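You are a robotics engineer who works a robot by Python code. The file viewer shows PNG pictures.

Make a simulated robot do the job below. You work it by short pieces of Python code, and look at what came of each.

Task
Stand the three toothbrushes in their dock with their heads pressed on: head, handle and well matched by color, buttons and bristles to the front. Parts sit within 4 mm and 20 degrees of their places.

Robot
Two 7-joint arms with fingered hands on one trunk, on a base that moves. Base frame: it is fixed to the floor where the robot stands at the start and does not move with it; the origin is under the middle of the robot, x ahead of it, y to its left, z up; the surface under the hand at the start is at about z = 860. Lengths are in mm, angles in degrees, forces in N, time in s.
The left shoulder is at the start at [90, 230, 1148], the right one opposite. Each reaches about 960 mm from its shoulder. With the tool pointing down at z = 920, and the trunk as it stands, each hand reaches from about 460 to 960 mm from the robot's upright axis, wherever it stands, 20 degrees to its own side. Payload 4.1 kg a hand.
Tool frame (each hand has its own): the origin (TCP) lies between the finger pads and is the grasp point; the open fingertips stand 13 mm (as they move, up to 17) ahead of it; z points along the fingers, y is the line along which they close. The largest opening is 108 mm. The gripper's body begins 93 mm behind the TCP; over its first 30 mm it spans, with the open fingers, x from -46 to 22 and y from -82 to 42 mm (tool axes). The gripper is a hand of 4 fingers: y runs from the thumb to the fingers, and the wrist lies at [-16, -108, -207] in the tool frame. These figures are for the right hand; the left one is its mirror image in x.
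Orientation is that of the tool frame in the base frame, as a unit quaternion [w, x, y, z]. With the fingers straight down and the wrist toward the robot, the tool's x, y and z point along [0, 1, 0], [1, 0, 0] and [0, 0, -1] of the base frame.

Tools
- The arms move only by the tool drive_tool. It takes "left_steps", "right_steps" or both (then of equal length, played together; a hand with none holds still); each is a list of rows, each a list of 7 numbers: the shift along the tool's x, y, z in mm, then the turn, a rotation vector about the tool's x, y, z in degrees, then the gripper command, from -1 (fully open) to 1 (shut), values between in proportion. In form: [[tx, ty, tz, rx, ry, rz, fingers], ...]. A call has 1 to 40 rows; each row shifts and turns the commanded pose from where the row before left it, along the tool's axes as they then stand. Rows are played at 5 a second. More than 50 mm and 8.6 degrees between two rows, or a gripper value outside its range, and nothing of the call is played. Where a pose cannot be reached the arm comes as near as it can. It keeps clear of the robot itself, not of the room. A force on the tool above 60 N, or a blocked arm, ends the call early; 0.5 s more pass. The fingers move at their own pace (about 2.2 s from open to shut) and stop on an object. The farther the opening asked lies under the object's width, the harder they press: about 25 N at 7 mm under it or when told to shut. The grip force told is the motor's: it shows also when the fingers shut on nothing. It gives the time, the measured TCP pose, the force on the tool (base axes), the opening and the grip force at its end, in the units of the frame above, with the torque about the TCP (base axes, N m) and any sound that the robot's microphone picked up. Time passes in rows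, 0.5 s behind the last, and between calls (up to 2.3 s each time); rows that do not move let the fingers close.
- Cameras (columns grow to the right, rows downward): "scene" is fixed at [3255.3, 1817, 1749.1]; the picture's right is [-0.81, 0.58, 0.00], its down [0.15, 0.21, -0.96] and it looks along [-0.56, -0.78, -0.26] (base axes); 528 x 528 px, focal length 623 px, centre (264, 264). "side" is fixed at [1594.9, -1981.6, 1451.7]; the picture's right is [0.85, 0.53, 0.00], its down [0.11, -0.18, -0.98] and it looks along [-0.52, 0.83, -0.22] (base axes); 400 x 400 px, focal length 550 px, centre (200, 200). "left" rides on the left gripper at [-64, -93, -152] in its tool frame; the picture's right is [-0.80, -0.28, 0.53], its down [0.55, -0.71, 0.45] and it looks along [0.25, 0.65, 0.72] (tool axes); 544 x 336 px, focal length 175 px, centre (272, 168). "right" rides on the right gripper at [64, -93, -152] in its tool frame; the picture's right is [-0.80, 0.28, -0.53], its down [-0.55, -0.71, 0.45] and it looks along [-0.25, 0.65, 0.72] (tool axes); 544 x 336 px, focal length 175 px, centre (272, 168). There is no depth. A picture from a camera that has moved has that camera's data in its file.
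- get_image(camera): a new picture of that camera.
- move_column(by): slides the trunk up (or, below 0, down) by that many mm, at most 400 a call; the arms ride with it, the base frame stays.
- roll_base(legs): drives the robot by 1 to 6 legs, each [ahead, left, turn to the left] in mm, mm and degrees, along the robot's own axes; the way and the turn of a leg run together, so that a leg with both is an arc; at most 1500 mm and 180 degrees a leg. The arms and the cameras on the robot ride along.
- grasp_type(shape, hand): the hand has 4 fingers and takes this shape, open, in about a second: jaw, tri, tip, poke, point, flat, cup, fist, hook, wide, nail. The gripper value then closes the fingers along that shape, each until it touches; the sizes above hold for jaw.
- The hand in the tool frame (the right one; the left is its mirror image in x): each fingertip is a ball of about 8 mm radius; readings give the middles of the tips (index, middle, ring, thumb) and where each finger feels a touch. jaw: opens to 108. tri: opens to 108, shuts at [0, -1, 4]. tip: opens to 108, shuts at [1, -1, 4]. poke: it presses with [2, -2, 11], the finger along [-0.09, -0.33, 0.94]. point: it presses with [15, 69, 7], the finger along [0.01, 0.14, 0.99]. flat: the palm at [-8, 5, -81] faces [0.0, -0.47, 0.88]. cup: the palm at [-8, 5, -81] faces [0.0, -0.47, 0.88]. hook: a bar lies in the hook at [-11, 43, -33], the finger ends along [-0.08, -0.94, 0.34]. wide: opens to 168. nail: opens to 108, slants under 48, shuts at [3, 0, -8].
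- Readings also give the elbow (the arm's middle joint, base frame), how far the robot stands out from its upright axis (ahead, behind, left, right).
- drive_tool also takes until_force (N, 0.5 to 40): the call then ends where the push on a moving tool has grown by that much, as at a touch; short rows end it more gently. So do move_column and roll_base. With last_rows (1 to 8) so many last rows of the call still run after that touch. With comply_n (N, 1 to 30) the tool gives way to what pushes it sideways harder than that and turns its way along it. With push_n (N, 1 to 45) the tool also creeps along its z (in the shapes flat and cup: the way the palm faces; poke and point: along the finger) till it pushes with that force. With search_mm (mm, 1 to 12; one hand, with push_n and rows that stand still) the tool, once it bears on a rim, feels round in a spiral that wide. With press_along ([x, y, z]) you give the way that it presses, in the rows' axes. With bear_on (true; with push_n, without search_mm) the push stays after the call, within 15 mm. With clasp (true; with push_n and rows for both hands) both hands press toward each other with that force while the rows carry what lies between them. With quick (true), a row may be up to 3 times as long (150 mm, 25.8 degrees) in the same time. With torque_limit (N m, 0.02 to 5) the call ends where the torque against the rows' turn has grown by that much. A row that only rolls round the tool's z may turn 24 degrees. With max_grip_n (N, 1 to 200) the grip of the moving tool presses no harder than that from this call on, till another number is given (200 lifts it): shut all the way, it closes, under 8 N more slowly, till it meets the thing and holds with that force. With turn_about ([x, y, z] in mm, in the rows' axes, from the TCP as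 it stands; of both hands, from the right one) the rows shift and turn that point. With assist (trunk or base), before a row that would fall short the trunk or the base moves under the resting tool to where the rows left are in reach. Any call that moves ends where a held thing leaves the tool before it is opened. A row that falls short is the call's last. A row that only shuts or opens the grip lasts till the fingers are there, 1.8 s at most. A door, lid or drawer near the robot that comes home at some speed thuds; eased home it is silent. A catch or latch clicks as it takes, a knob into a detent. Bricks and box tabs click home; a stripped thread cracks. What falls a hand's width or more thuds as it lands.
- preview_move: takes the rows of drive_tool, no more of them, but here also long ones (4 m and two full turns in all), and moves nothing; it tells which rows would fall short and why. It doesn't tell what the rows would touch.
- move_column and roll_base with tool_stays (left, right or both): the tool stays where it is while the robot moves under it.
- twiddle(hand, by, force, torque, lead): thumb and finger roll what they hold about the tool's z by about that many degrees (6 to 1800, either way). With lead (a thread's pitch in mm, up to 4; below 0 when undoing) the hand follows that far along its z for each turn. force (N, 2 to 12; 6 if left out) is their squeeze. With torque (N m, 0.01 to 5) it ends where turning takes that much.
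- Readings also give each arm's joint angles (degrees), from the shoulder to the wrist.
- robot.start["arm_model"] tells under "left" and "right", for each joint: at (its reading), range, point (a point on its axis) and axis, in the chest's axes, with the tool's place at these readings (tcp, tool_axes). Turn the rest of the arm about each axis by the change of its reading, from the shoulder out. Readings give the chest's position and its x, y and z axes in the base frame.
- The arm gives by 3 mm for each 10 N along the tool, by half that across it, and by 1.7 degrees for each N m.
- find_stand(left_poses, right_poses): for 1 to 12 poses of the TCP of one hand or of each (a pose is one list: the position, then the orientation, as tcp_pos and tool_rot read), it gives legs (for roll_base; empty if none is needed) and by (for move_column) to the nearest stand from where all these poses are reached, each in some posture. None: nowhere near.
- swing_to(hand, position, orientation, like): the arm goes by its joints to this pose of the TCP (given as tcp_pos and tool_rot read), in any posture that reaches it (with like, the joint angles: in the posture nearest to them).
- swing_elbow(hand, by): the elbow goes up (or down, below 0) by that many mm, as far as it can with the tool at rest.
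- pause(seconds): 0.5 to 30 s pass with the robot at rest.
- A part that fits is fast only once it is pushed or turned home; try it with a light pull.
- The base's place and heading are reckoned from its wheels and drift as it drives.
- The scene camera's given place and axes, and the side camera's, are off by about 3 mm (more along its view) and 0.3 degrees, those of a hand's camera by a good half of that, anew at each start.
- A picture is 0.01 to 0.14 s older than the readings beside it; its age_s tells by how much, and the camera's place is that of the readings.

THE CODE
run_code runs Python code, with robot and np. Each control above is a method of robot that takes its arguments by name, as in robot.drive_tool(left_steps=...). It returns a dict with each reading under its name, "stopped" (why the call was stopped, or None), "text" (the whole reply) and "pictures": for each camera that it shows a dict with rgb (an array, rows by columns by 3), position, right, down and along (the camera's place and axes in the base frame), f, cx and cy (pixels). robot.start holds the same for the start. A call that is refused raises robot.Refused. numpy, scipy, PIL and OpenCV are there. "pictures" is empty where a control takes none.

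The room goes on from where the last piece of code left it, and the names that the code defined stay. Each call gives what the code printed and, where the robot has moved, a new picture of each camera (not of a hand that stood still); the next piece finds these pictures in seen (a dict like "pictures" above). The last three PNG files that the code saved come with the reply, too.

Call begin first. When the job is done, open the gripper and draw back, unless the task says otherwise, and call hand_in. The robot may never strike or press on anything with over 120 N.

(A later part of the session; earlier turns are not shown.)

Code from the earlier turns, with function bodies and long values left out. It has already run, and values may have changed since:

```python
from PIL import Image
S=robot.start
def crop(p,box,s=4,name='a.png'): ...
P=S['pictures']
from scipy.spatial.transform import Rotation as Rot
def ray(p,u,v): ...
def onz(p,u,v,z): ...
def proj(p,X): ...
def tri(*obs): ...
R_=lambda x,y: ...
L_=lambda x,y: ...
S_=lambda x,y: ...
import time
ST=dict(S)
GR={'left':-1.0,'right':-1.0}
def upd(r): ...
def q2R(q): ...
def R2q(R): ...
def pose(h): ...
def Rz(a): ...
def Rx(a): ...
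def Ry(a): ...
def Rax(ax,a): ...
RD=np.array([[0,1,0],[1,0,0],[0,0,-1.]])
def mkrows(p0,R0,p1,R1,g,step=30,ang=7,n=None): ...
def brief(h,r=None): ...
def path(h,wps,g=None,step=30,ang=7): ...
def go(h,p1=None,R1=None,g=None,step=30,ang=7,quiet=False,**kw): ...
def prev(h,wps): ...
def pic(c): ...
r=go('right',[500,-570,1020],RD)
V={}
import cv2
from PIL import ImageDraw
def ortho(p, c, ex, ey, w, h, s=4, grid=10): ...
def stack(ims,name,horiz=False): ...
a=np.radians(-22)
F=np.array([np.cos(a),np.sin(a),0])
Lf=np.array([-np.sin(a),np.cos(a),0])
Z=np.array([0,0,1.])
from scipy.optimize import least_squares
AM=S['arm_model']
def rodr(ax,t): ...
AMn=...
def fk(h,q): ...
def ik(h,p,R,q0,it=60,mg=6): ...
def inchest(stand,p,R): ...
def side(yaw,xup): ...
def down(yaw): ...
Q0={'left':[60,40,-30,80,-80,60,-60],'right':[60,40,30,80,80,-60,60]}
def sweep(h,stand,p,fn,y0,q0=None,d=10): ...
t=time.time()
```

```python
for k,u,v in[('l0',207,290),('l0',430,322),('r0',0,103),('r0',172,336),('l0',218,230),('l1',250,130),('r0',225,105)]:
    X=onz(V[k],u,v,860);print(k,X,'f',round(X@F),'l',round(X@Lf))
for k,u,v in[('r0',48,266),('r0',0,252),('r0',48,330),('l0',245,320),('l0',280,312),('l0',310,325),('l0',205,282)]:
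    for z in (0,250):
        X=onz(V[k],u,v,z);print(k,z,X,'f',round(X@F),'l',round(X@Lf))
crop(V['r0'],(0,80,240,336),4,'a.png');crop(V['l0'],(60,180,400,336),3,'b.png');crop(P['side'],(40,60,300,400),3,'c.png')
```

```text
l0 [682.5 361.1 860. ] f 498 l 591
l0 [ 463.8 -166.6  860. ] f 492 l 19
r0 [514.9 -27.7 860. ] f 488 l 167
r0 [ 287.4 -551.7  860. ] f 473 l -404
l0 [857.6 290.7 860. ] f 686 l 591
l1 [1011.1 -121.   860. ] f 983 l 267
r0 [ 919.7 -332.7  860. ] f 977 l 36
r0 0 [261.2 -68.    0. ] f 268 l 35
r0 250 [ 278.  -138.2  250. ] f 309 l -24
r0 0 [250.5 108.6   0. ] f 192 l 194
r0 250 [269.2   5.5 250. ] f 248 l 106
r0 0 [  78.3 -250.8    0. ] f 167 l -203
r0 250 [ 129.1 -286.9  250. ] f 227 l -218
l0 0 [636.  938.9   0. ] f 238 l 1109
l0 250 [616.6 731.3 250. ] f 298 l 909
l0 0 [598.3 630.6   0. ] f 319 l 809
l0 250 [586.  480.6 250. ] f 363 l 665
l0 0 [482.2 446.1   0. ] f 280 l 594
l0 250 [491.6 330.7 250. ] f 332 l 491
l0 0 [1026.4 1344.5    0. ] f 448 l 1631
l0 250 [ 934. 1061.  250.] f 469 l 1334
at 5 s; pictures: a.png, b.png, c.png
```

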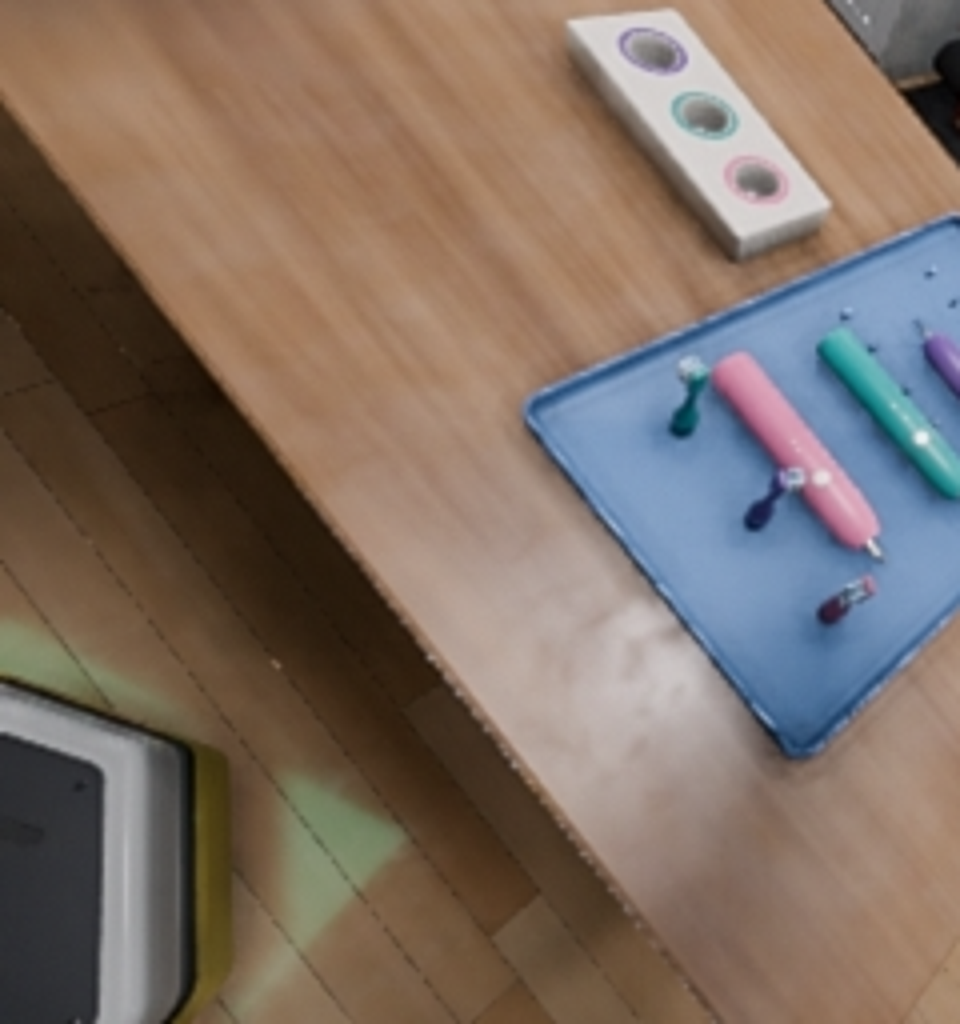

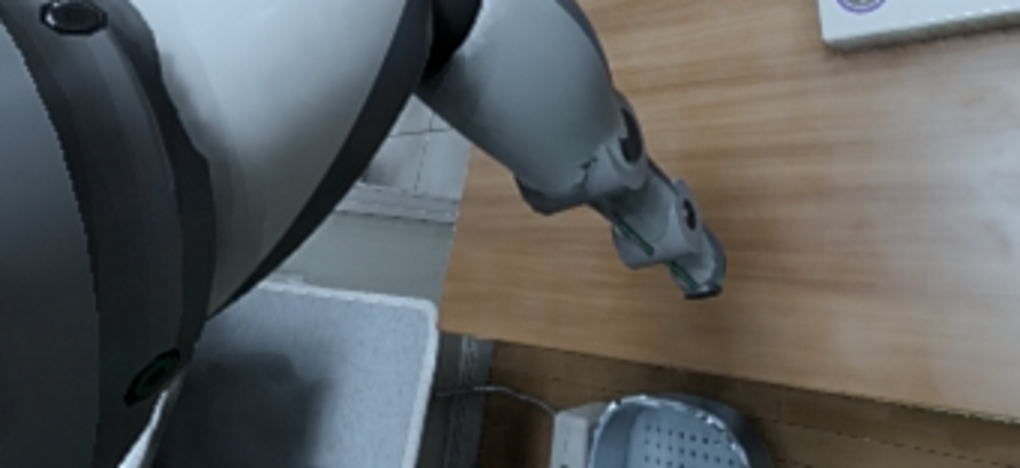

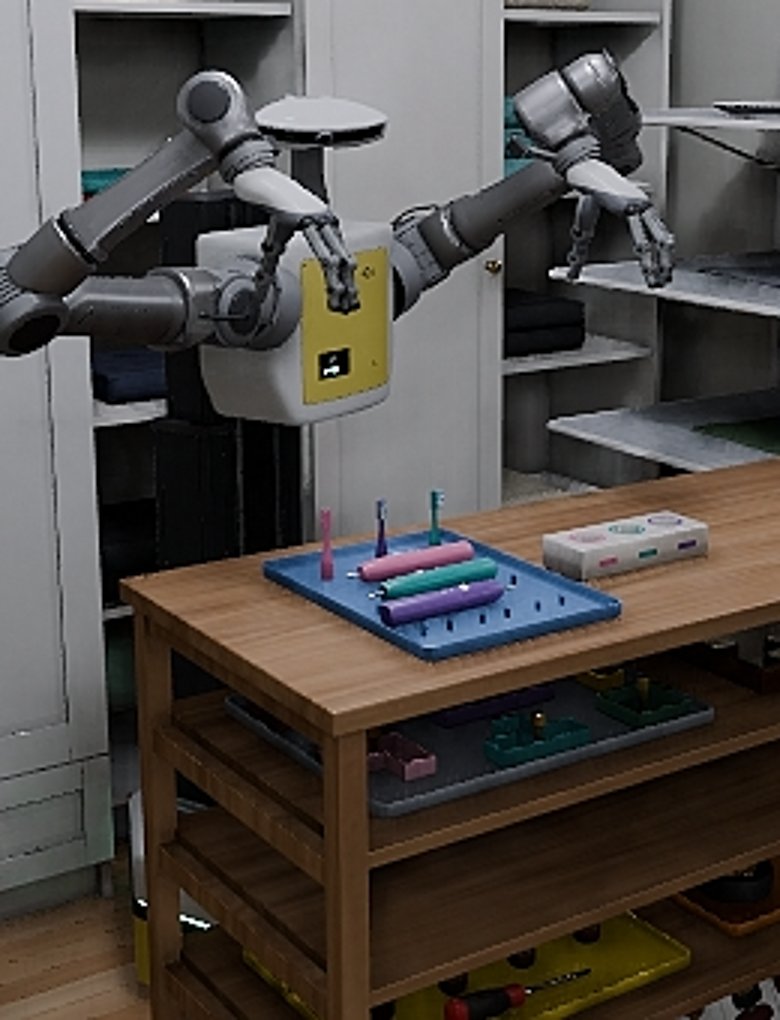

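```python
go('left',[620,-60,1150],RD);go('right',[480,-430,1150],RD)
r=upd(robot.roll_base(legs=[[30,-40,0],[0,0,-22.5],[75,-64,0]]));print(r['text'])
```

```text
left t 7.4 stop None p [ 619.2  -58.3 1152.5] z [0.006, -0.006, -1.0] y [1.0, 0.0, 0.006] F [-0.2, 0.7, 1.0] T [0.02, 0.03, -0.02] w 107.7 gf 0.2 J [112.2, 36.8, -71.4, 81.7, -100.3, 88.3, -110.7]
right t 9.3 stop None p [ 477.4 -427.6 1150.1] z [0.0, -0.006, -1.0] y [1.0, 0.0, 0.0] F [-0.5, -0.1, 0.0] T [-0.01, 0.01, -0.01] w 107.9 gf 0.0 J [3.9, 102.4, 30.4, 128.8, 95.1, -81.4, 45.7]
time: 12.7
left_tcp_pos: [627.0, -413.5, 1153.0]
left_tool_rot: [0.001, 0.83, 0.558, 0.001]
left_contact_force: [0.7, -0.3, -0.1]
left_torque: [0.0, 0.0, 0.0]
left_gripper_width: 107.7
left_finger_force: 0.0
left_shape: jaw
left_fingertips: [[-9.2, 61.4, 3.8], [9.9, 62.4, 4.2], [27.8, 62.1, 0.6], [6.9, -61.5, 1.8]]
left_joint angles: [112.3, 36.8, -71.4, 81.7, -100.2, 88.5, -110.7]
left_elbow: [579.1, -28.8, 1320.4]
right_tcp_pos: [357.0, -702.1, 1150.8]
right_tool_rot: [0.001, 0.829, 0.559, 0.0]
right_contact_force: [1.3, -1.2, -0.4]
right_torque: [-0.05, -0.01, 0.01]
right_gripper_width: 107.9
right_finger_force: 0.1
right_shape: jaw
right_fingertips: [[8.7, 60.4, 3.9], [-10.4, 61.9, 3.7], [-27.6, 61.7, -0.1], [-7.5, -60.9, 2.4]]
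right_joint angles: [4.0, 102.2, 30.5, 128.8, 95.2, -81.4, 45.7]
right_elbow: [-62.3, -729.7, 1216.4]
trunk travel left (down, up): [-626.0, 314.0]
robot x, y, heading: [75.7, -127.6, -22.1]
stands out: [700.0, 289.0, 347.0, 690.0]
chest position: [78.1, -129.6, 1118.2]
chest axes: [[0.9266, -0.376, -0.0028], [0.376, 0.9266, 0.0014], [0.002, -0.0024, 1.0]]
at 13 s; pictures: scene, right, left, side
```

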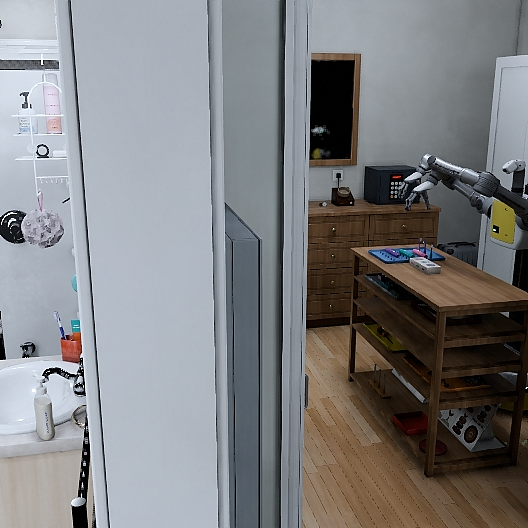

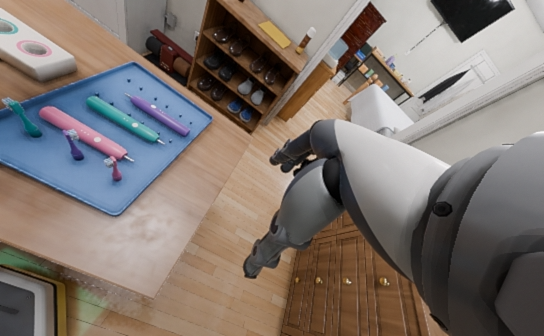

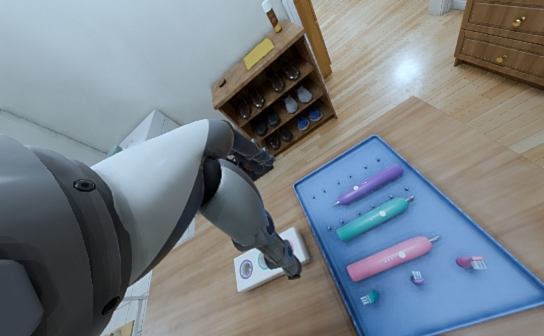

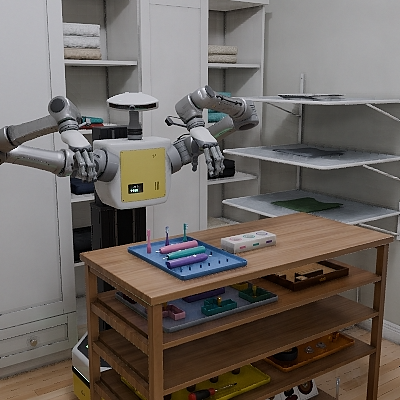

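```python
TB=Rz(-22)  # table frame -> base
def pose(h): return TB.T@np.array(ST[h+'_tcp_pos'],float),TB.T@q2R(ST[h+'_tool_rot'])
CAL={'left':np.zeros(6),'right':np.zeros(6)}
def toT(p,c):
    q=dict(p);q['cam']=c
    for k in('position','right','down','along'): q[k]=TB.T@np.array(p[k],float);q[k+'0']=q[k].copy()
    return recal(q)
def recal(q,d=None):
    if q['cam'] not in CAL:return q
    d=CAL[q['cam']] if d is None else d
    q=dict(q);M=np.c_[q['right0'],q['down0'],q['along0']];U,_,Vt=np.linalg.svd(M);M=U@Vt
    q['position']=q['position0']+M@d[:3];M=M@Rot.from_rotvec(np.radians(d[3:6])).as_matrix()
    q['right'],q['down'],q['along']=M.T
    return q
def pic(c):
    r=robot.get_image(camera=c);q=toT(r['pictures'][c],c)
    for h in('left','right'):
        if h+'_tcp_pos' in r: upd(r)
    q['poses']={h:pose(h) for h in('left','right')}
    return q
def brief(h,r=None):
    r=r or ST
    p,R=pose(h)
    print(h,'t',ST['time'],'stop',r.get('stopped'),'p',p,'z',np.round(R[:,2],3).tolist(),'y',np.round(R[:,1],3).tolist(),'F',TB.T@np.array(ST[h+'_contact_force']),'T',np.round(TB.T@np.array(ST[h+'_torque']),2).tolist(),'w',ST[h+'_gripper_width'],'gf',ST[h+'_finger_force'],'J',np.round(ST[h+'_joint angles']).astype(int).tolist())
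    for k in r:
        if k not in S and 'allow' not in k: print('   ',k,r[k])
def ok(h,wps):
    r=robot.preview_move(**{h+'_steps':path(h,wps,None,50,8.5)[:40]})
    good=r['text'].startswith('every row')
    if not good:print(r['text'])
    return good
def hold(h,n=2,**kw): return upd(robot.drive_tool(**{h+'_steps':[[0,0,0,0,0,0,GR[h]]]*n},**kw))
X_=np.array([1.,0,0]);Y_=np.array([0,1.,0])
VL=[]
for p,R in[([760,-130,1030],down(0)),([790,-150,1000],down(35)),([780,-100,1000],down(-30)),([800,-60,1010],Ry(-20)@down(0)),([790,100,990],down(-25)),([770,60,980],down(0)),([760,70,980],down(50)),([800,100,1000],Ry(15)@down(20)),([760,110,1100],Rx(-20)@down(10))]:
    if ok('left',[(p,R)]):
        go('left',p,R);hold('left');VL.append(pic('left'))
ims=[Image.fromarray(v['rgb']) for v in VL]
o=Image.new('RGB',(544*3,336*3))
for i,im in enumerate(ims):o.paste(im,(544*(i%3),336*(i//3)))
o.save('a.png')
go('left',[640,250,1150],down(0))
```

```text
left t 14.3 stop None p [ 759.6 -128.6 1028.8] z [0.001, 0.002, -1.0] y [1.0, -0.003, 0.001] F [ 1.  -1.  -0.4] T [-0.01, 0.01, 0.03] w 107.7 gf 0.3 J [103, 37, -77, 88, -109, 80, -105]
left t 16.4 stop None p [ 790.3 -151.4  998.9] z [-0.006, 0.002, -1.0] y [0.815, 0.579, -0.004] F [0.7 0.7 0.1] T [0.0, 0.02, -0.01] w 107.7 gf 0.0 J [105, 22, -81, 68, -109, 96, -80]
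left t 19.5 stop None p [ 781.5 -100.4 1003.3] z [-0.001, 0.002, -1.0] y [0.865, -0.501, -0.002] F [-0.3  0.2  0. ] T [-0.02, -0.01, -0.01] w 107.7 gf 0.0 J [94, 45, -74, 87, -100, 62, -143]
left t 21.7 stop None p [ 799.1  -60.6 1008.3] z [0.341, -0.012, -0.94] y [0.94, -0.002, 0.341] F [-0.1 -0.3 -1. ] T [0.03, 0.01, 0.03] w 107.7 gf 0.1 J [97, 46, -78, 104, -134, 77, -94]
left t 23.8 stop None p [790.  102.4 991.4] z [-0.0, -0.003, -1.0] y [0.908, -0.42, 0.001] F [-0.6  0.1  0.3] T [-0.08, -0.02, -0.01] w 107.7 gf 0.1 J [87, 68, -77, 93, -92, 54, -157]
left t 26.1 stop None p [766.6  59.5 979.6] z [-0.001, 0.003, -1.0] y [1.0, 0.003, -0.001] F [-1.  -0.1 -0.1] T [-0.01, -0.01, -0.01] w 107.7 gf 0.1 J [94, 61, -81, 102, -110, 69, -114]
left t 28.7 stop None p [760.   68.9 978.7] z [-0.001, -0.004, -1.0] y [0.644, 0.765, -0.003] F [ 0.4 -0.1  0.1] T [-0.02, 0.02, -0.02] w 107.7 gf 0.1 J [98, 50, -84, 94, -109, 99, -69]
left t 30.8 stop None p [ 800.8   99.2 1000.4] z [-0.256, 0.001, -0.967] y [0.908, 0.343, -0.24] F [0.6 0.4 0.5] T [0.03, 0.02, 0.0] w 107.7 gf 0.0 J [95, 55, -79, 80, -99, 86, -117]
left t 32.5 stop None p [ 757.9  111.1 1099.9] z [0.002, -0.341, -0.94] y [0.985, 0.162, -0.057] F [-0.7  0.7  0.6] T [-0.01, 0.01, 0.03] w 107.7 gf 0.1 J [91, 75, -68, 99, -92, 67, -116]
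left t 35.4 stop None p [ 641.3  249.  1150.4] z [-0.004, -0.002, -1.0] y [1.0, 0.002, -0.004] F [-1.4 -0.2 -0.4] T [-0.02, 0.01, 0.01] w 107.7 gf 0.1 J [93, 97, -63, 110, -86, 78, -142]
at 35 s; pictures: scene, left, side, a.png
```

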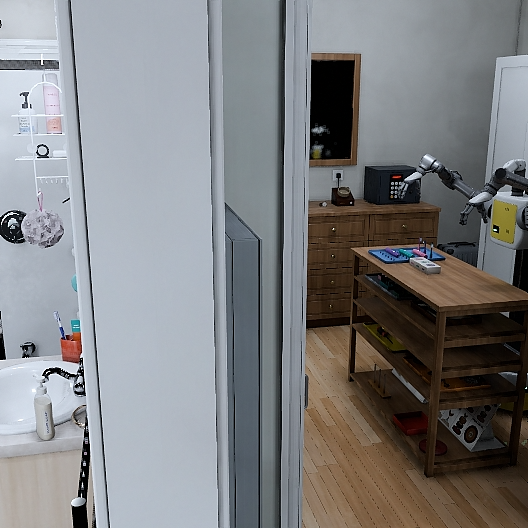

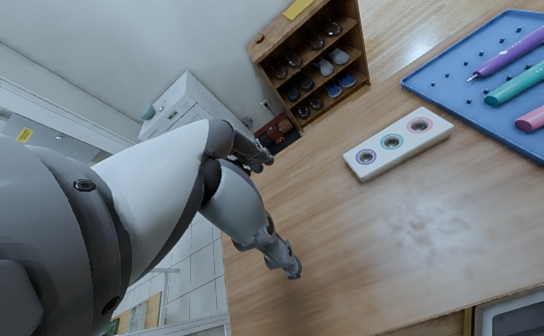

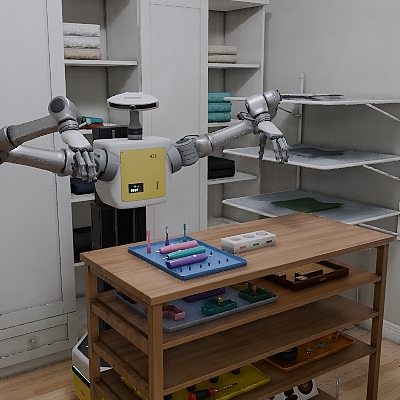

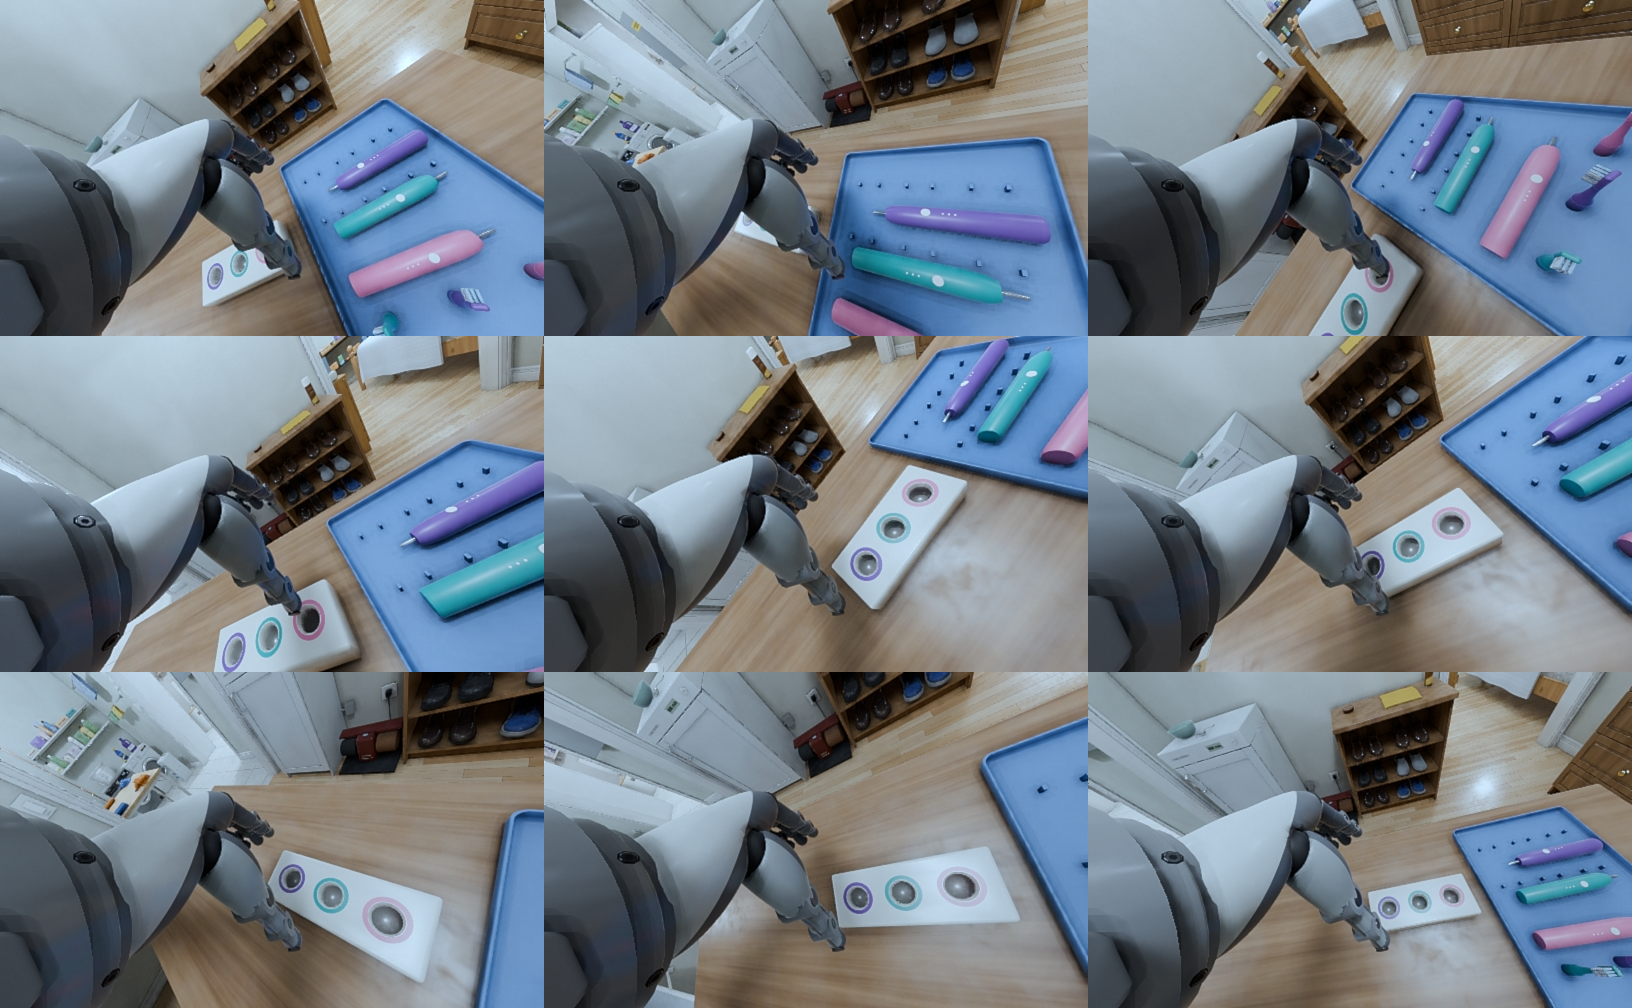

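```python
VR=[]
go('right',[650,-420,1100],down(0))
for p,R in[([700,-370,1020],down(0)),([700,-300,1020],down(30)),([770,-330,1000],down(-30)),([810,-290,980],down(0)),([790,-130,1000],down(25)),([800,-60,990],down(0)),([780,-40,990],down(-40)),([800,-90,1010],Ry(15)@down(-10)),([780,-150,1100],Rx(20)@down(0))]:
    if ok('right',[(p,R)]):
        go('right',p,R);hold('right');VR.append(pic('right'))
def sheet(vs,name='a.png'):
    o=Image.new('RGB',(544*3,336*((len(vs)+2)//3)))
    for i,v in enumerate(vs):o.paste(Image.fromarray(v['rgb']),(544*(i%3),336*(i//3)))
    o.save(name)
sheet(VR)
```

```text
right t 36.8 stop None p [ 650.9 -418.6 1102.5] z [-0.003, -0.005, -1.0] y [1.0, 0.001, -0.003] F [-0.1 -0.3  0.4] T [-0.03, 0.01, 0.02] w 107.9 gf 0.0 J [-13, 132, 24, 131, 92, -46, 64]
right t 38.1 stop None p [ 697.8 -367.5 1017.8] z [0.002, -0.004, -1.0] y [1.0, -0.0, 0.002] F [0.1 0.  0.5] T [0.0, -0.01, -0.02] w 107.9 gf 0.0 J [-40, 140, 38, 128, 70, -40, 84]
right t 40.9 stop None p [ 702.5 -300.9 1022.7] z [-0.002, 0.005, -1.0] y [0.869, 0.496, 0.0] F [-0.4 -0.3 -1.4] T [-0.04, -0.01, 0.01] w 107.9 gf 0.0 J [-44, 144, 45, 124, 88, -26, 47]
right hand would fall short: row 6, 7, 8 (row 6: joint 1, 2 at its end (1 is at the shoulder); short by 4.0 mm and 3.0 degrees; another posture of the arm reaches the last pose; with assist the robot looks for a place from which the rows are in reach)
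right fingertips at the last pose, as now bent (base frame): [[634.0, -637.0, 995.0], [619.0, -649.0, 995.0], [605.0, -661.0, 999.0], [546.0, -551.0, 997.0]]
right hand would fall short: row 3, 4 (row 3: joint 1, 2 at its end (1 is at the shoulder); short by 22.0 mm and 6.0 degrees; another posture of the arm reaches the last pose; with assist the robot looks for a place from which the rows are in reach)
right fingertips at the last pose, as now bent (base frame): [[701.0, -587.0, 975.0], [695.0, -605.0, 975.0], [688.0, -621.0, 979.0], [582.0, -556.0, 977.0]]
right hand would fall short: row 2, 3, 4 (row 2: joint 1, 2 at its end (1 is at the shoulder); short by 36.0 mm and 1.0 degrees; another posture of the arm reaches the last pose; with assist the robot looks for a place from which the rows are in reach)
right fingertips at the last pose, as now bent (base frame): [[742.0, -404.0, 995.0], [744.0, -423.0, 995.0], [745.0, -441.0, 999.0], [621.0, -427.0, 997.0]]
right hand would fall short: row 2, 3, 4, 5, 6 (row 2: joint 1, 2 at its end (1 is at the shoulder); short by 27.0 mm and 3.0 degrees; another posture of the arm reaches the last pose; with assist the robot looks for a place from which the rows are in reach)
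right fingertips at the last pose, as now bent (base frame): [[777.0, -369.0, 985.0], [771.0, -387.0, 985.0], [764.0, -404.0, 989.0], [658.0, -339.0, 987.0]]
right hand would fall short: row 2, 3, 4, 5, 6, 7, 8, 9 (row 2: joint 1, 2 at its end (1 is at the shoulder); short by 5.0 mm and 1.0 degrees; another posture of the arm reaches the last pose; with assist the robot looks for a place from which the rows are in reach)
right fingertips at the last pose, as now bent (base frame): [[743.0, -378.0, 985.0], [727.0, -388.0, 985.0], [711.0, -397.0, 989.0], [671.0, -278.0, 987.0]]
right hand would fall short: row 2, 3, 4, 5 (row 2: joint 1, 2 at its end (1 is at the shoulder); short by 43.0 mm and 8.0 degrees; another posture of the arm reaches the last pose; with assist the robot looks for a place from which the rows are in reach)
right fingertips at the last pose, as now bent (base frame): [[760.0, -406.0, 989.0], [751.0, -423.0, 990.0], [742.0, -438.0, 994.0], [652.0, -357.0, 1023.0]]
right hand would fall short: row 3, 4, 5 (row 3: joint 1, 2 at its end (1 is at the shoulder); short by 16.0 mm and 3.0 degrees; another posture of the arm reaches the last pose; with assist the robot looks for a place from which the rows are in reach)
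right fingertips at the last pose, as now bent (base frame): [[725.0, -444.0, 1098.0], [720.0, -461.0, 1092.0], [713.0, -478.0, 1090.0], [606.0, -414.0, 1095.0]]
at 41 s; pictures: scene, right, side, a.png
```

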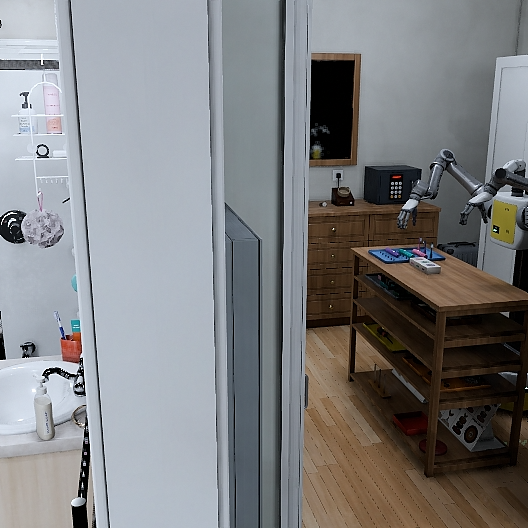

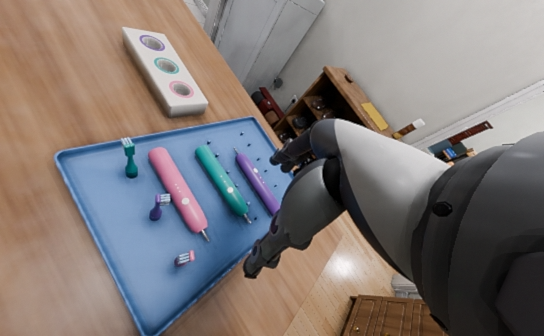

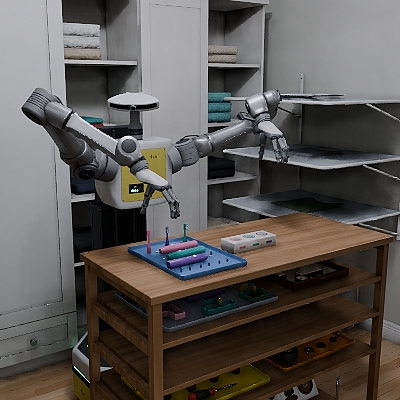

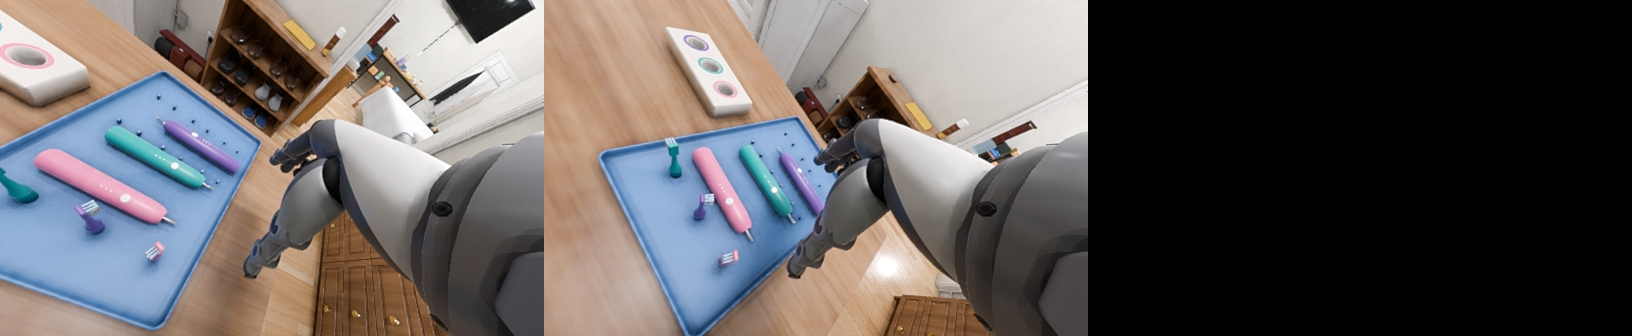

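```python
def chest():
    c=TB.T@np.array(ST['chest position']);Rc=TB.T@np.array(ST['chest axes']).T;return c,Rc
def ikT(h,p,R,q0=None,it=80):
    c,Rc=chest();return ik(h,Rc.T@(np.array(p,float)+[0,0,7]-c),Rc.T@R,ST[h+'_joint angles'] if q0 is None else q0,it)
def fkT(h,q):
    c,Rc=chest();p,R,pts,_=fk(h,q);return c+Rc@p-[0,0,7],Rc@R,c+pts@Rc.T
def swing(h,p,R,like=None):
    kw=dict(like=[float(x) for x in like]) if like is not None else {}
    r=upd(robot.swing_to(hand=h,position=[float(x) for x in TB@np.array(p,float)],orientation=R2q(TB@R),**kw));brief(h,r);return r
def simswing(h,q1,n=6):
    q0=np.array(ST[h+'_joint angles'])
    for s in np.linspace(0,1,n):
        p,R,pts=fkT(h,q0+(q1-q0)*s);print(p,'z',np.round(R[:,2],2).tolist(),'elbow',pts[3],'wrist',pts[5])
if ok('right',[([700,-370,1130],down(10))]): go('right',[700,-370,1130],down(10))
q,e=ikT('right',[790,-330,1130],down(0),[55,45,-45,100,40,-95,60]);print(q,e)
simswing('right',q)
```

```text
right t 42.8 stop None p [ 698.3 -368.9 1129.4] z [0.0, 0.004, -1.0] y [0.984, 0.18, 0.001] F [-0.3 -1.  -0.3] T [0.03, -0.02, 0.01] w 107.9 gf 0.1 J [-30, 137, 45, 120, 101, -46, 50]
[ 80.4  64.8 -48.  110.1  71.5 -91.9  59.5] 0.00041345187016068717
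[ 695.3 -365.8 1125.6] z [0.0, 0.0, -1.0] elbow [ 300.6 -580.8 1380.2] wrist [ 591.2 -401.8 1339.3]
[ 681.2 -506.7 1179.8] z [0.13, 0.03, -0.99] elbow [ 227.7 -641.5 1333.6] wrist [ 545.9 -518.5 1377.5]
[ 675.1 -577.6 1162.4] z [0.16, 0.14, -0.98] elbow [ 219.6 -685.2 1251.4] wrist [ 534.  -592.6 1355.6]
[ 708.8 -558.4 1119.5] z [0.11, 0.23, -0.97] elbow [ 280.5 -695.6 1178.5] wrist [ 577.6 -592.2 1317.4]
[ 759.9 -462.2 1103. ] z [0.02, 0.21, -0.98] elbow [ 383.7 -661.7 1153.9] wrist [ 646.3 -504.2 1310.3]
[ 790.  -330.1 1129.9] z [-0.0, 0.0, -1.0] elbow [ 483.  -582.7 1193.2] wrist [ 681.7 -346.3 1343.9]
at 43 s; pictures: scene, right, side
```

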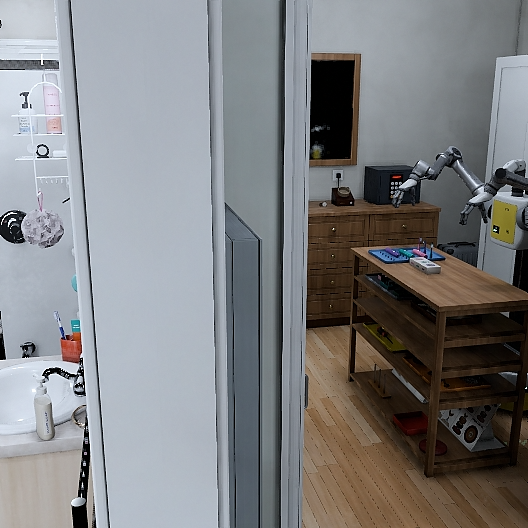

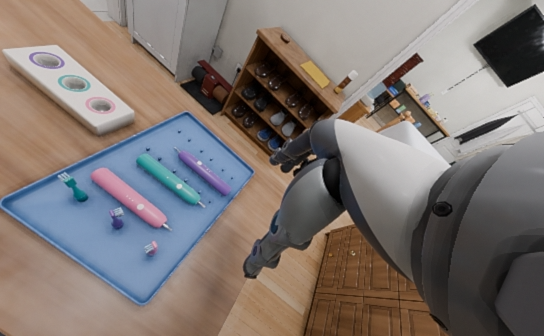

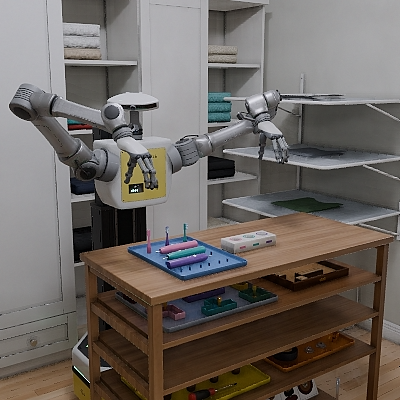

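```python
swing('right',[790,-330,1130],down(0),q)
for p,R in[([770,-330,1000],down(-30)),([810,-290,980],down(0)),([790,-130,1000],down(25)),([800,-60,990],down(0)),([780,-40,990],down(-40)),([800,-90,1010],Ry(15)@down(-10)),([780,-150,1100],Rx(20)@down(0))]:
    if ok('right',[(p,R)]):
        go('right',p,R);hold('right');VR.append(pic('right'))
sheet(VR)
```

```text
right t 46.8 stop None p [ 791.1 -329.9 1131. ] z [-0.002, 0.001, -1.0] y [1.0, -0.003, -0.002] F [ 0.3 -0.7  0.5] T [-0.04, 0.01, 0.0] w 107.9 gf 0.0 J [79, 64, -46, 111, 70, -93, 60]
right t 48.4 stop None p [ 769.5 -330.3  998.2] z [0.0, 0.003, -1.0] y [0.867, -0.499, -0.001] F [ 1.6 -1.3  0.2] T [0.01, 0.02, 0.03] w 107.9 gf 0.0 J [73, 61, -60, 121, 56, -102, 98]
right t 50.3 stop None p [ 811.2 -288.   979.2] z [-0.0, -0.007, -1.0] y [1.0, -0.006, -0.0] F [1.1 0.1 1.3] T [-0.01, 0.02, 0.0] w 107.9 gf 0.0 J [71, 59, -60, 114, 56, -82, 70]
right t 52.6 stop None p [ 787.  -130.9 1001.9] z [-0.004, 0.006, -1.0] y [0.904, 0.428, -0.001] F [0.6 0.4 0.3] T [0.02, -0.02, -0.04] w 107.9 gf 0.1 J [78, 46, -61, 112, 61, -77, 56]
right t 54.4 stop None p [801.2 -59.2 988.3] z [0.006, -0.006, -1.0] y [1.0, 0.001, 0.006] F [ 0.3  0.3 -0.3] T [-0.01, 0.01, 0.03] w 107.9 gf 0.1 J [84, 32, -67, 103, 52, -92, 84]
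right t 56.7 stop None p [782.5 -41.7 990.6] z [0.002, 0.001, -1.0] y [0.763, -0.646, 0.0] F [ 0.  -0.3 -0.1] T [0.02, -0.0, 0.01] w 107.9 gf 0.1 J [97, 24, -79, 94, 69, -107, 126]
right t 58.7 stop None p [ 798.7  -91.  1010.5] z [-0.261, 0.002, -0.965] y [0.95, -0.174, -0.257] F [-0.5 -0.1  0.4] T [0.01, 0.02, -0.01] w 107.9 gf 0.0 J [97, 35, -76, 93, 79, -90, 86]
right t 60.4 stop None p [ 782.1 -150.9 1100. ] z [0.0, 0.342, -0.94] y [1.0, 0.001, 0.0] F [-0.1 -0.4 -0.1] T [0.04, -0.03, 0.02] w 107.9 gf 0.0 J [89, 57, -64, 115, 70, -72, 88]
at 61 s; pictures: scene, right, side, a.png
```

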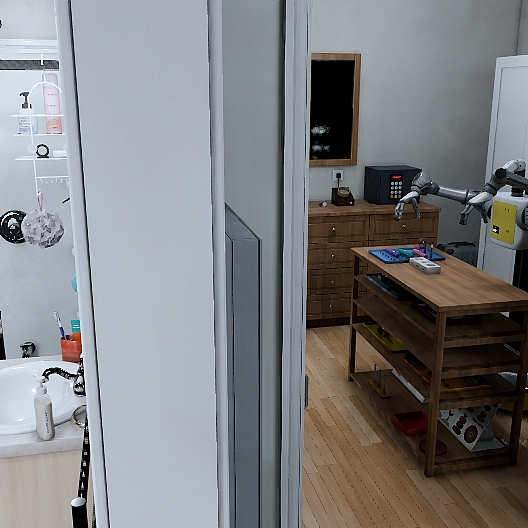

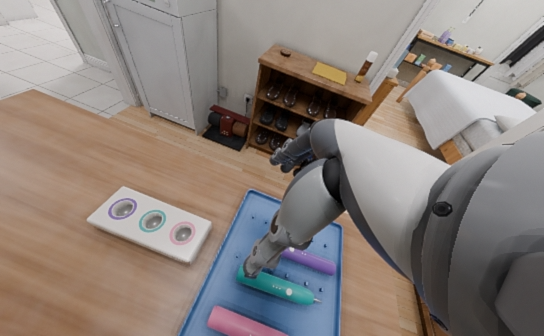

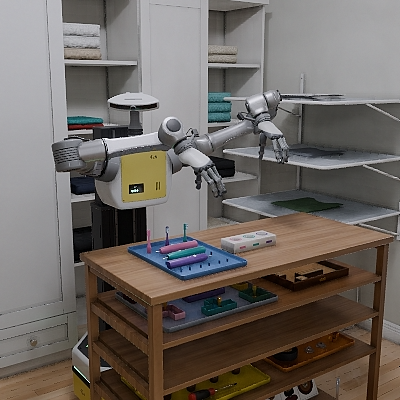

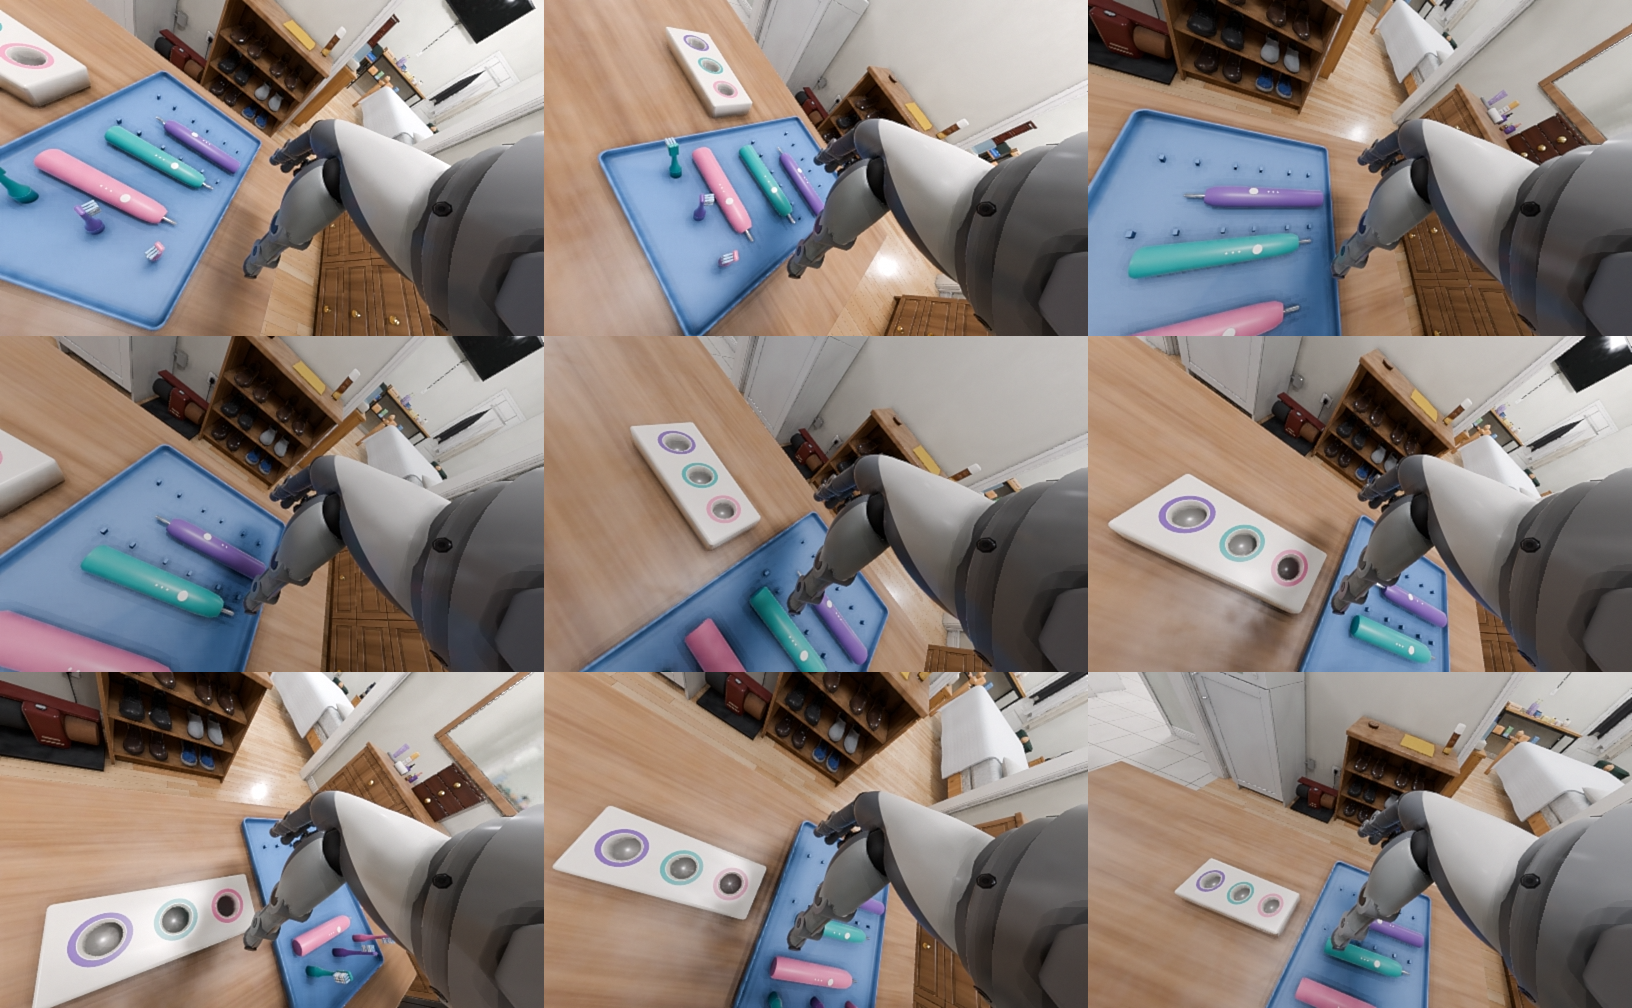

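```python
from scipy import ndimage as ndi
PT={'wpur':[772,99,897],'wgr':[772,36,897],'wpink':[772,-27,897],'bpur':[820,-240,888],'bgr':[745,-243,889],'bpink':[671,-227,889]}
PT={k:np.array(v,float) for k,v in PT.items()}
def inhand(p,uv):
    u,v=uv
    if p['cam']=='left':u=544-u
    poly=np.array([[268,163],[285,135],[325,115],[450,160],[544,138],[544,336],[430,336],[345,215],[300,255],[250,285],[238,270],[275,205],[290,178]],np.float32)
    return cv2.pointPolygonTest(poly,(float(u),float(v)),False)>0
def vis(p,c,r):
    if (c-p['position'])@p['along']<30:return False
    for a in np.arange(0,6.28,.4):
        uv=proj(p,c+r*np.array([np.cos(a),np.sin(a),0]))
        if not(2<uv[0]<542 and 2<uv[1]<334) or inhand(p,uv):return False
    return True
def ring(p,c,s=3):
    W=70;im=np.array(ortho(p,c,-Y_,X_,W,W,s,0)).astype(float)
    ch=im/im.sum(2,keepdims=True);n=int(W*s);yy,xx=np.mgrid[:n,:n];rr=np.hypot(xx-n/2+.5,yy-n/2+.5)/s
    bg=np.median(ch[(rr>27)&(rr<32)],0);d=np.linalg.norm(ch-bg,axis=2)*im.sum(2)
    m=int(26*s);yy,xx=np.mgrid[-m:m+1,-m:m+1];r2=np.hypot(xx,yy)/s
    k=((r2>18)&(r2<22.3))*1.;k2=(((r2>22.8)&(r2<25.5))|((r2>16)&(r2<17.6)))*1.;k=k/k.sum()-k2/k2.sum()
    c2=cv2.matchTemplate(d.astype(np.float32),k.astype(np.float32),cv2.TM_CCORR)
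    j,i=np.unravel_index(c2.argmax(),c2.shape)
    if 0<i<c2.shape[1]-1 and 0<j<c2.shape[0]-1:
        di=.5*(c2[j,i-1]-c2[j,i+1])/(c2[j,i-1]-2*c2[j,i]+c2[j,i+1]);dj=.5*(c2[j-1,i]-c2[j+1,i])/(c2[j-1,i]-2*c2[j,i]+c2[j+1,i])
    else:return None
    x=(i+di+m+.5)/s-W/2;y=W/2-(j+dj+m+.5)/s
    return c-Y_*x+X_*y
def button(p,c,s=4):
    W=40;im=np.array(ortho(p,c,-Y_,X_,W,W,s,0)).astype(float)
    mn=im.min(2);mn=ndi.gaussian_filter(mn,2)
    sm=ndi.gaussian_filter(mn,10);j,i=np.unravel_index(sm.argmax(),sm.shape)
    th=mn[j,i]-0.35*(mn[j,i]-np.percentile(mn,55));lab,_=ndi.label(ndi.binary_opening(mn>th,iterations=8))
    if lab[j,i]==0:return None
    j,i=ndi.center_of_mass(lab==lab[j,i]);return c-Y_*((i+.5)/s-W/2)+X_*(W/2-(j+.5)/s)
def detect():
    O=[]
    for vi,p in enumerate(VL+VR):
        p=recal(p)
        for k,c in PT.items():
            if not vis(p,c,25 if k[0]=='w' else 12):continue
            X=ring(p,c) if k[0]=='w' else button(p,c)
            if X is not None:O.append((vi,k,proj(p,X),X))
    return O
def BA(O,extra=False):
    ks=list(PT);VV=VL+VR
    def res(x):
        cal={'left':x[:6],'right':x[6:12]};pts=x[12:12+3*len(ks)].reshape(-1,3)
        cams=[recal(p,cal[p['cam']]) for p in VV];r=[]
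        for vi,k,uv,_ in O:
            r.append((proj(cams[vi],pts[ks.index(k)])-uv)/(0.3 if k[0]=='w' else 0.6))
        r.append(x[:12]/np.array([2,2,2,.2,.2,.2]*2))
        return np.concatenate(r)
    x0=np.r_[CAL['left'],CAL['right'],np.concatenate([PT[k] for k in ks])]
    s=least_squares(res,x0,loss='soft_l1')
    CAL['left']=s.x[:6];CAL['right']=s.x[6:12]
    for i,k in enumerate(ks):PT[k]=s.x[12+3*i:15+3*i]
    return s
for it in range(2):
    O=detect();s=BA(O)
print({k:np.round(v,2).tolist() for k,v in CAL.items()});print(PT)
VV=VL+VR
for vi,k,uv,X in O:
    p=recal(VV[vi]);print(vi,k,np.round(proj(p,PT[k])-uv,2).tolist(),onz(p,*uv,PT[k][2])-PT[k])
```

```text
code13:18: RuntimeWarning: invalid value encountered in divide
  ch=im/im.sum(2,keepdims=True);n=int(W*s);yy,xx=np.mgrid[:n,:n];rr=np.hypot(xx-n/2+.5,yy-n/2+.5)/s
{'left': [-0.77, 1.06, -0.96, -0.09, -0.05, 0.04], 'right': [3.06, 1.25, -1.77, -0.04, -0.1, 0.27]}
{'wpur': array([771.8,  97.8, 900.7]), 'wgr': array([770.9,  35.7, 900.6]), 'wpink': array([770.1, -26.3, 900.3]), 'bpur': array([ 818.9, -240.4,  891.2]), 'bgr': array([ 745.8, -251. ,  890.6]), 'bpink': array([ 671.9, -232.9,  891.6])}
0 wpur [-0.06, 0.2] [ 0.3 -0.2  0. ]
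0 bpur [-0.01, 0.11] [ 0.2 -0.1  0. ]
0 bgr [-0.3, -0.02] [-0.2 -0.3  0. ]
0 bpink [4.93, 0.19] [1.8 4.  0. ]
1 bpur [0.12, 0.44] [0.6 0.1 0. ]
1 bgr [-0.18, 0.49] [ 0.5 -0.2  0. ]
2 bpur [-0.7, -0.19] [-1.4  0.   0. ]
2 bgr [-1.27, -0.11] [-1.6 -0.3  0. ]
2 bpink [-1.29, -0.06] [-1.  -0.4  0. ]
3 bpur [-0.24, 1.11] [ 1.2 -1.3  0. ]
4 wpur [0.34, 0.41] [ 0.7 -0.1  0. ]
4 wgr [0.55, 0.17] [0.7 0.2 0. ]
4 wpink [0.74, 0.07] [0.9 0.3 0. ]
4 bpur [0.69, -0.08] [0.9 0.1 0. ]
4 bgr [0.47, 0.31] [ 0.7 -0.7  0. ]
5 wgr [-1.05, -0.43] [-1.2 -1.   0. ]
5 wpink [-1.09, -0.45] [-1.2 -0.7  0. ]
5 bpur [-1.48, -0.38] [-1.5 -0.   0. ]
6 wpur [0.13, -0.15] [-0.3  0.1  0. ]
6 wgr [0.09, -0.14] [-0.2  0.   0. ]
6 wpink [-0.02, -0.28] [-0.3 -0.1  0. ]
7 wpur [-0.11, 0.09] [ 0.1 -0.2  0. ]
7 wgr [-0.04, 0.18] [ 0.2 -0.1  0. ]
7 wpink [0.04, 0.19] [ 0.2 -0.   0. ]
8 wpur [-0.01, -0.15] [-0.3  0.   0. ]
8 wgr [0.06, -0.13] [-0.2  0.2  0. ]
8 wpink [0.07, -0.05] [-0.1  0.2  0. ]
8 bpur [0.27, -0.09] [-0.1  0.6  0. ]
8 bgr [-0.23, -0.24] [-0.5 -0.   0. ]
8 bpink [0.03, 0.1] [ 0.1 -0.1 -0. ]
9 bpur [0.36, 0.22] [-0.   0.7  0. ]
9 bgr [0.37, 0.08] [-0.2  0.5  0. ]
9 bpink [-0.04, -0.35] [-0.3 -0.3  0. ]
10 wpur [-0.04, -0.15] [-0.1 -0.4  0. ]
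10 wgr [-0.06, -0.08] [ 0.  -0.2  0. ]
10 wpink [-0.03, -0.05] [-0.  -0.1  0. ]
10 bpur [0.18, 0.2] [-0.1  0.6  0. ]
10 bgr [0.11, 0.22] [0.  0.4 0. ]
10 bpink [-0.28, -0.07] [ 0.3 -0.3  0. ]
11 bpur [-0.21, -0.11] [-0.1 -0.3  0. ]
11 bgr [-0.46, -0.47] [-0.6 -0.5  0. ]
12 bpur [-0.01, 0.26] [0.3 0.2 0. ]
12 bgr [-0.13, 0.09] [ 0.1 -0.1  0. ]
13 wpur [-0.2, 0.15] [0.4 0.2 0. ]
13 wgr [-0.27, 0.3] [0.6 0.4 0. ]
13 wpink [-0.24, 0.48] [0.7 0.5 0. ]
13 bgr [-0.11, 1.16] [0.9 0.7 0. ]
14 wpur [0.1, -0.16] [-0.2 -0.1  0. ]
14 wgr [0.08, -0.03] [-0.1  0.1  0. ]
14 wpink [0.11, 0.02] [-0.   0.1  0. ]
14 bpur [0.31, 0.2] [0.  0.8 0. ]
14 bgr [0.05, -0.16] [-0.2  0.1  0. ]
15 wpur [0.1, 0.09] [0.1 0.1 0. ]
15 wgr [-0.05, 0.11] [ 0.1 -0.1  0. ]
15 wpink [-0.16, 0.07] [ 0.  -0.2  0. ]
15 bpink [-0.21, -0.11] [-0.3 -0.4  0. ]
16 wpur [0.3, -0.33] [-0.4  0.   0. ]
16 wgr [0.22, -0.2] [-0.3  0.1  0. ]
16 wpink [0.16, -0.2] [-0.3  0.1  0. ]
16 bgr [0.19, -0.28] [-0.5  0.3  0. ]
16 bpink [-0.0, 0.05] [0.1 0.  0. ]
17 wpur [-0.18, -0.13] [-0.1 -0.5  0. ]
17 wgr [-0.09, 0.02] [ 0.1 -0.1  0. ]
17 wpink [-0.03, 0.12] [0.2 0.1 0. ]
17 bgr [0.31, 0.26] [0.2 0.7 0. ]
at 61 s; pictures: none, as the robot has not moved
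```

```python
def samp(p,X):
    uv=proj(p,X).astype(np.float32)-0.5
    sh=uv.shape[:-1];uv=uv.reshape(1,-1,2) if uv.ndim==2 else uv
    return cv2.remap(p['rgb'].astype(np.float32),uv[...,0],uv[...,1],cv2.INTER_CUBIC).reshape(*sh,3)
def axview(p,c,ax,w,h,s=4,grid=10):
    # plane through c holding the axis (picture right) and facing the camera
    c=np.array(c,float);ax=np.array(ax,float);ax/=np.linalg.norm(ax);v=c-p['position'];n=np.cross(ax,v);n/=np.linalg.norm(n)
    return ortho(p,c,ax,n,w,h,s,grid)
H={'pur':dict(c=np.array([812,-265,877.]),a=np.array([0,1.,0])),'gr':dict(c=np.array([748,-222,877.]),a=np.array([0.03,-1.,0])),'pink':dict(c=np.array([675,-205,877.]),a=np.array([0,-1.,0]))}
VV=[recal(p) for p in VL+VR]
for k,vs,fn in[('pur',[0,1,2,9,11],'a.png'),('gr',[0,1,2,9,11,12],'b.png'),('pink',[0,2,9,10,8],'c.png')]:
    stack([axview(VV[i],H[k]['c'],H[k]['a'],220,50,5) for i in vs],fn)
```

```text
at 61 s; pictures: a.png, b.png, c.png
```

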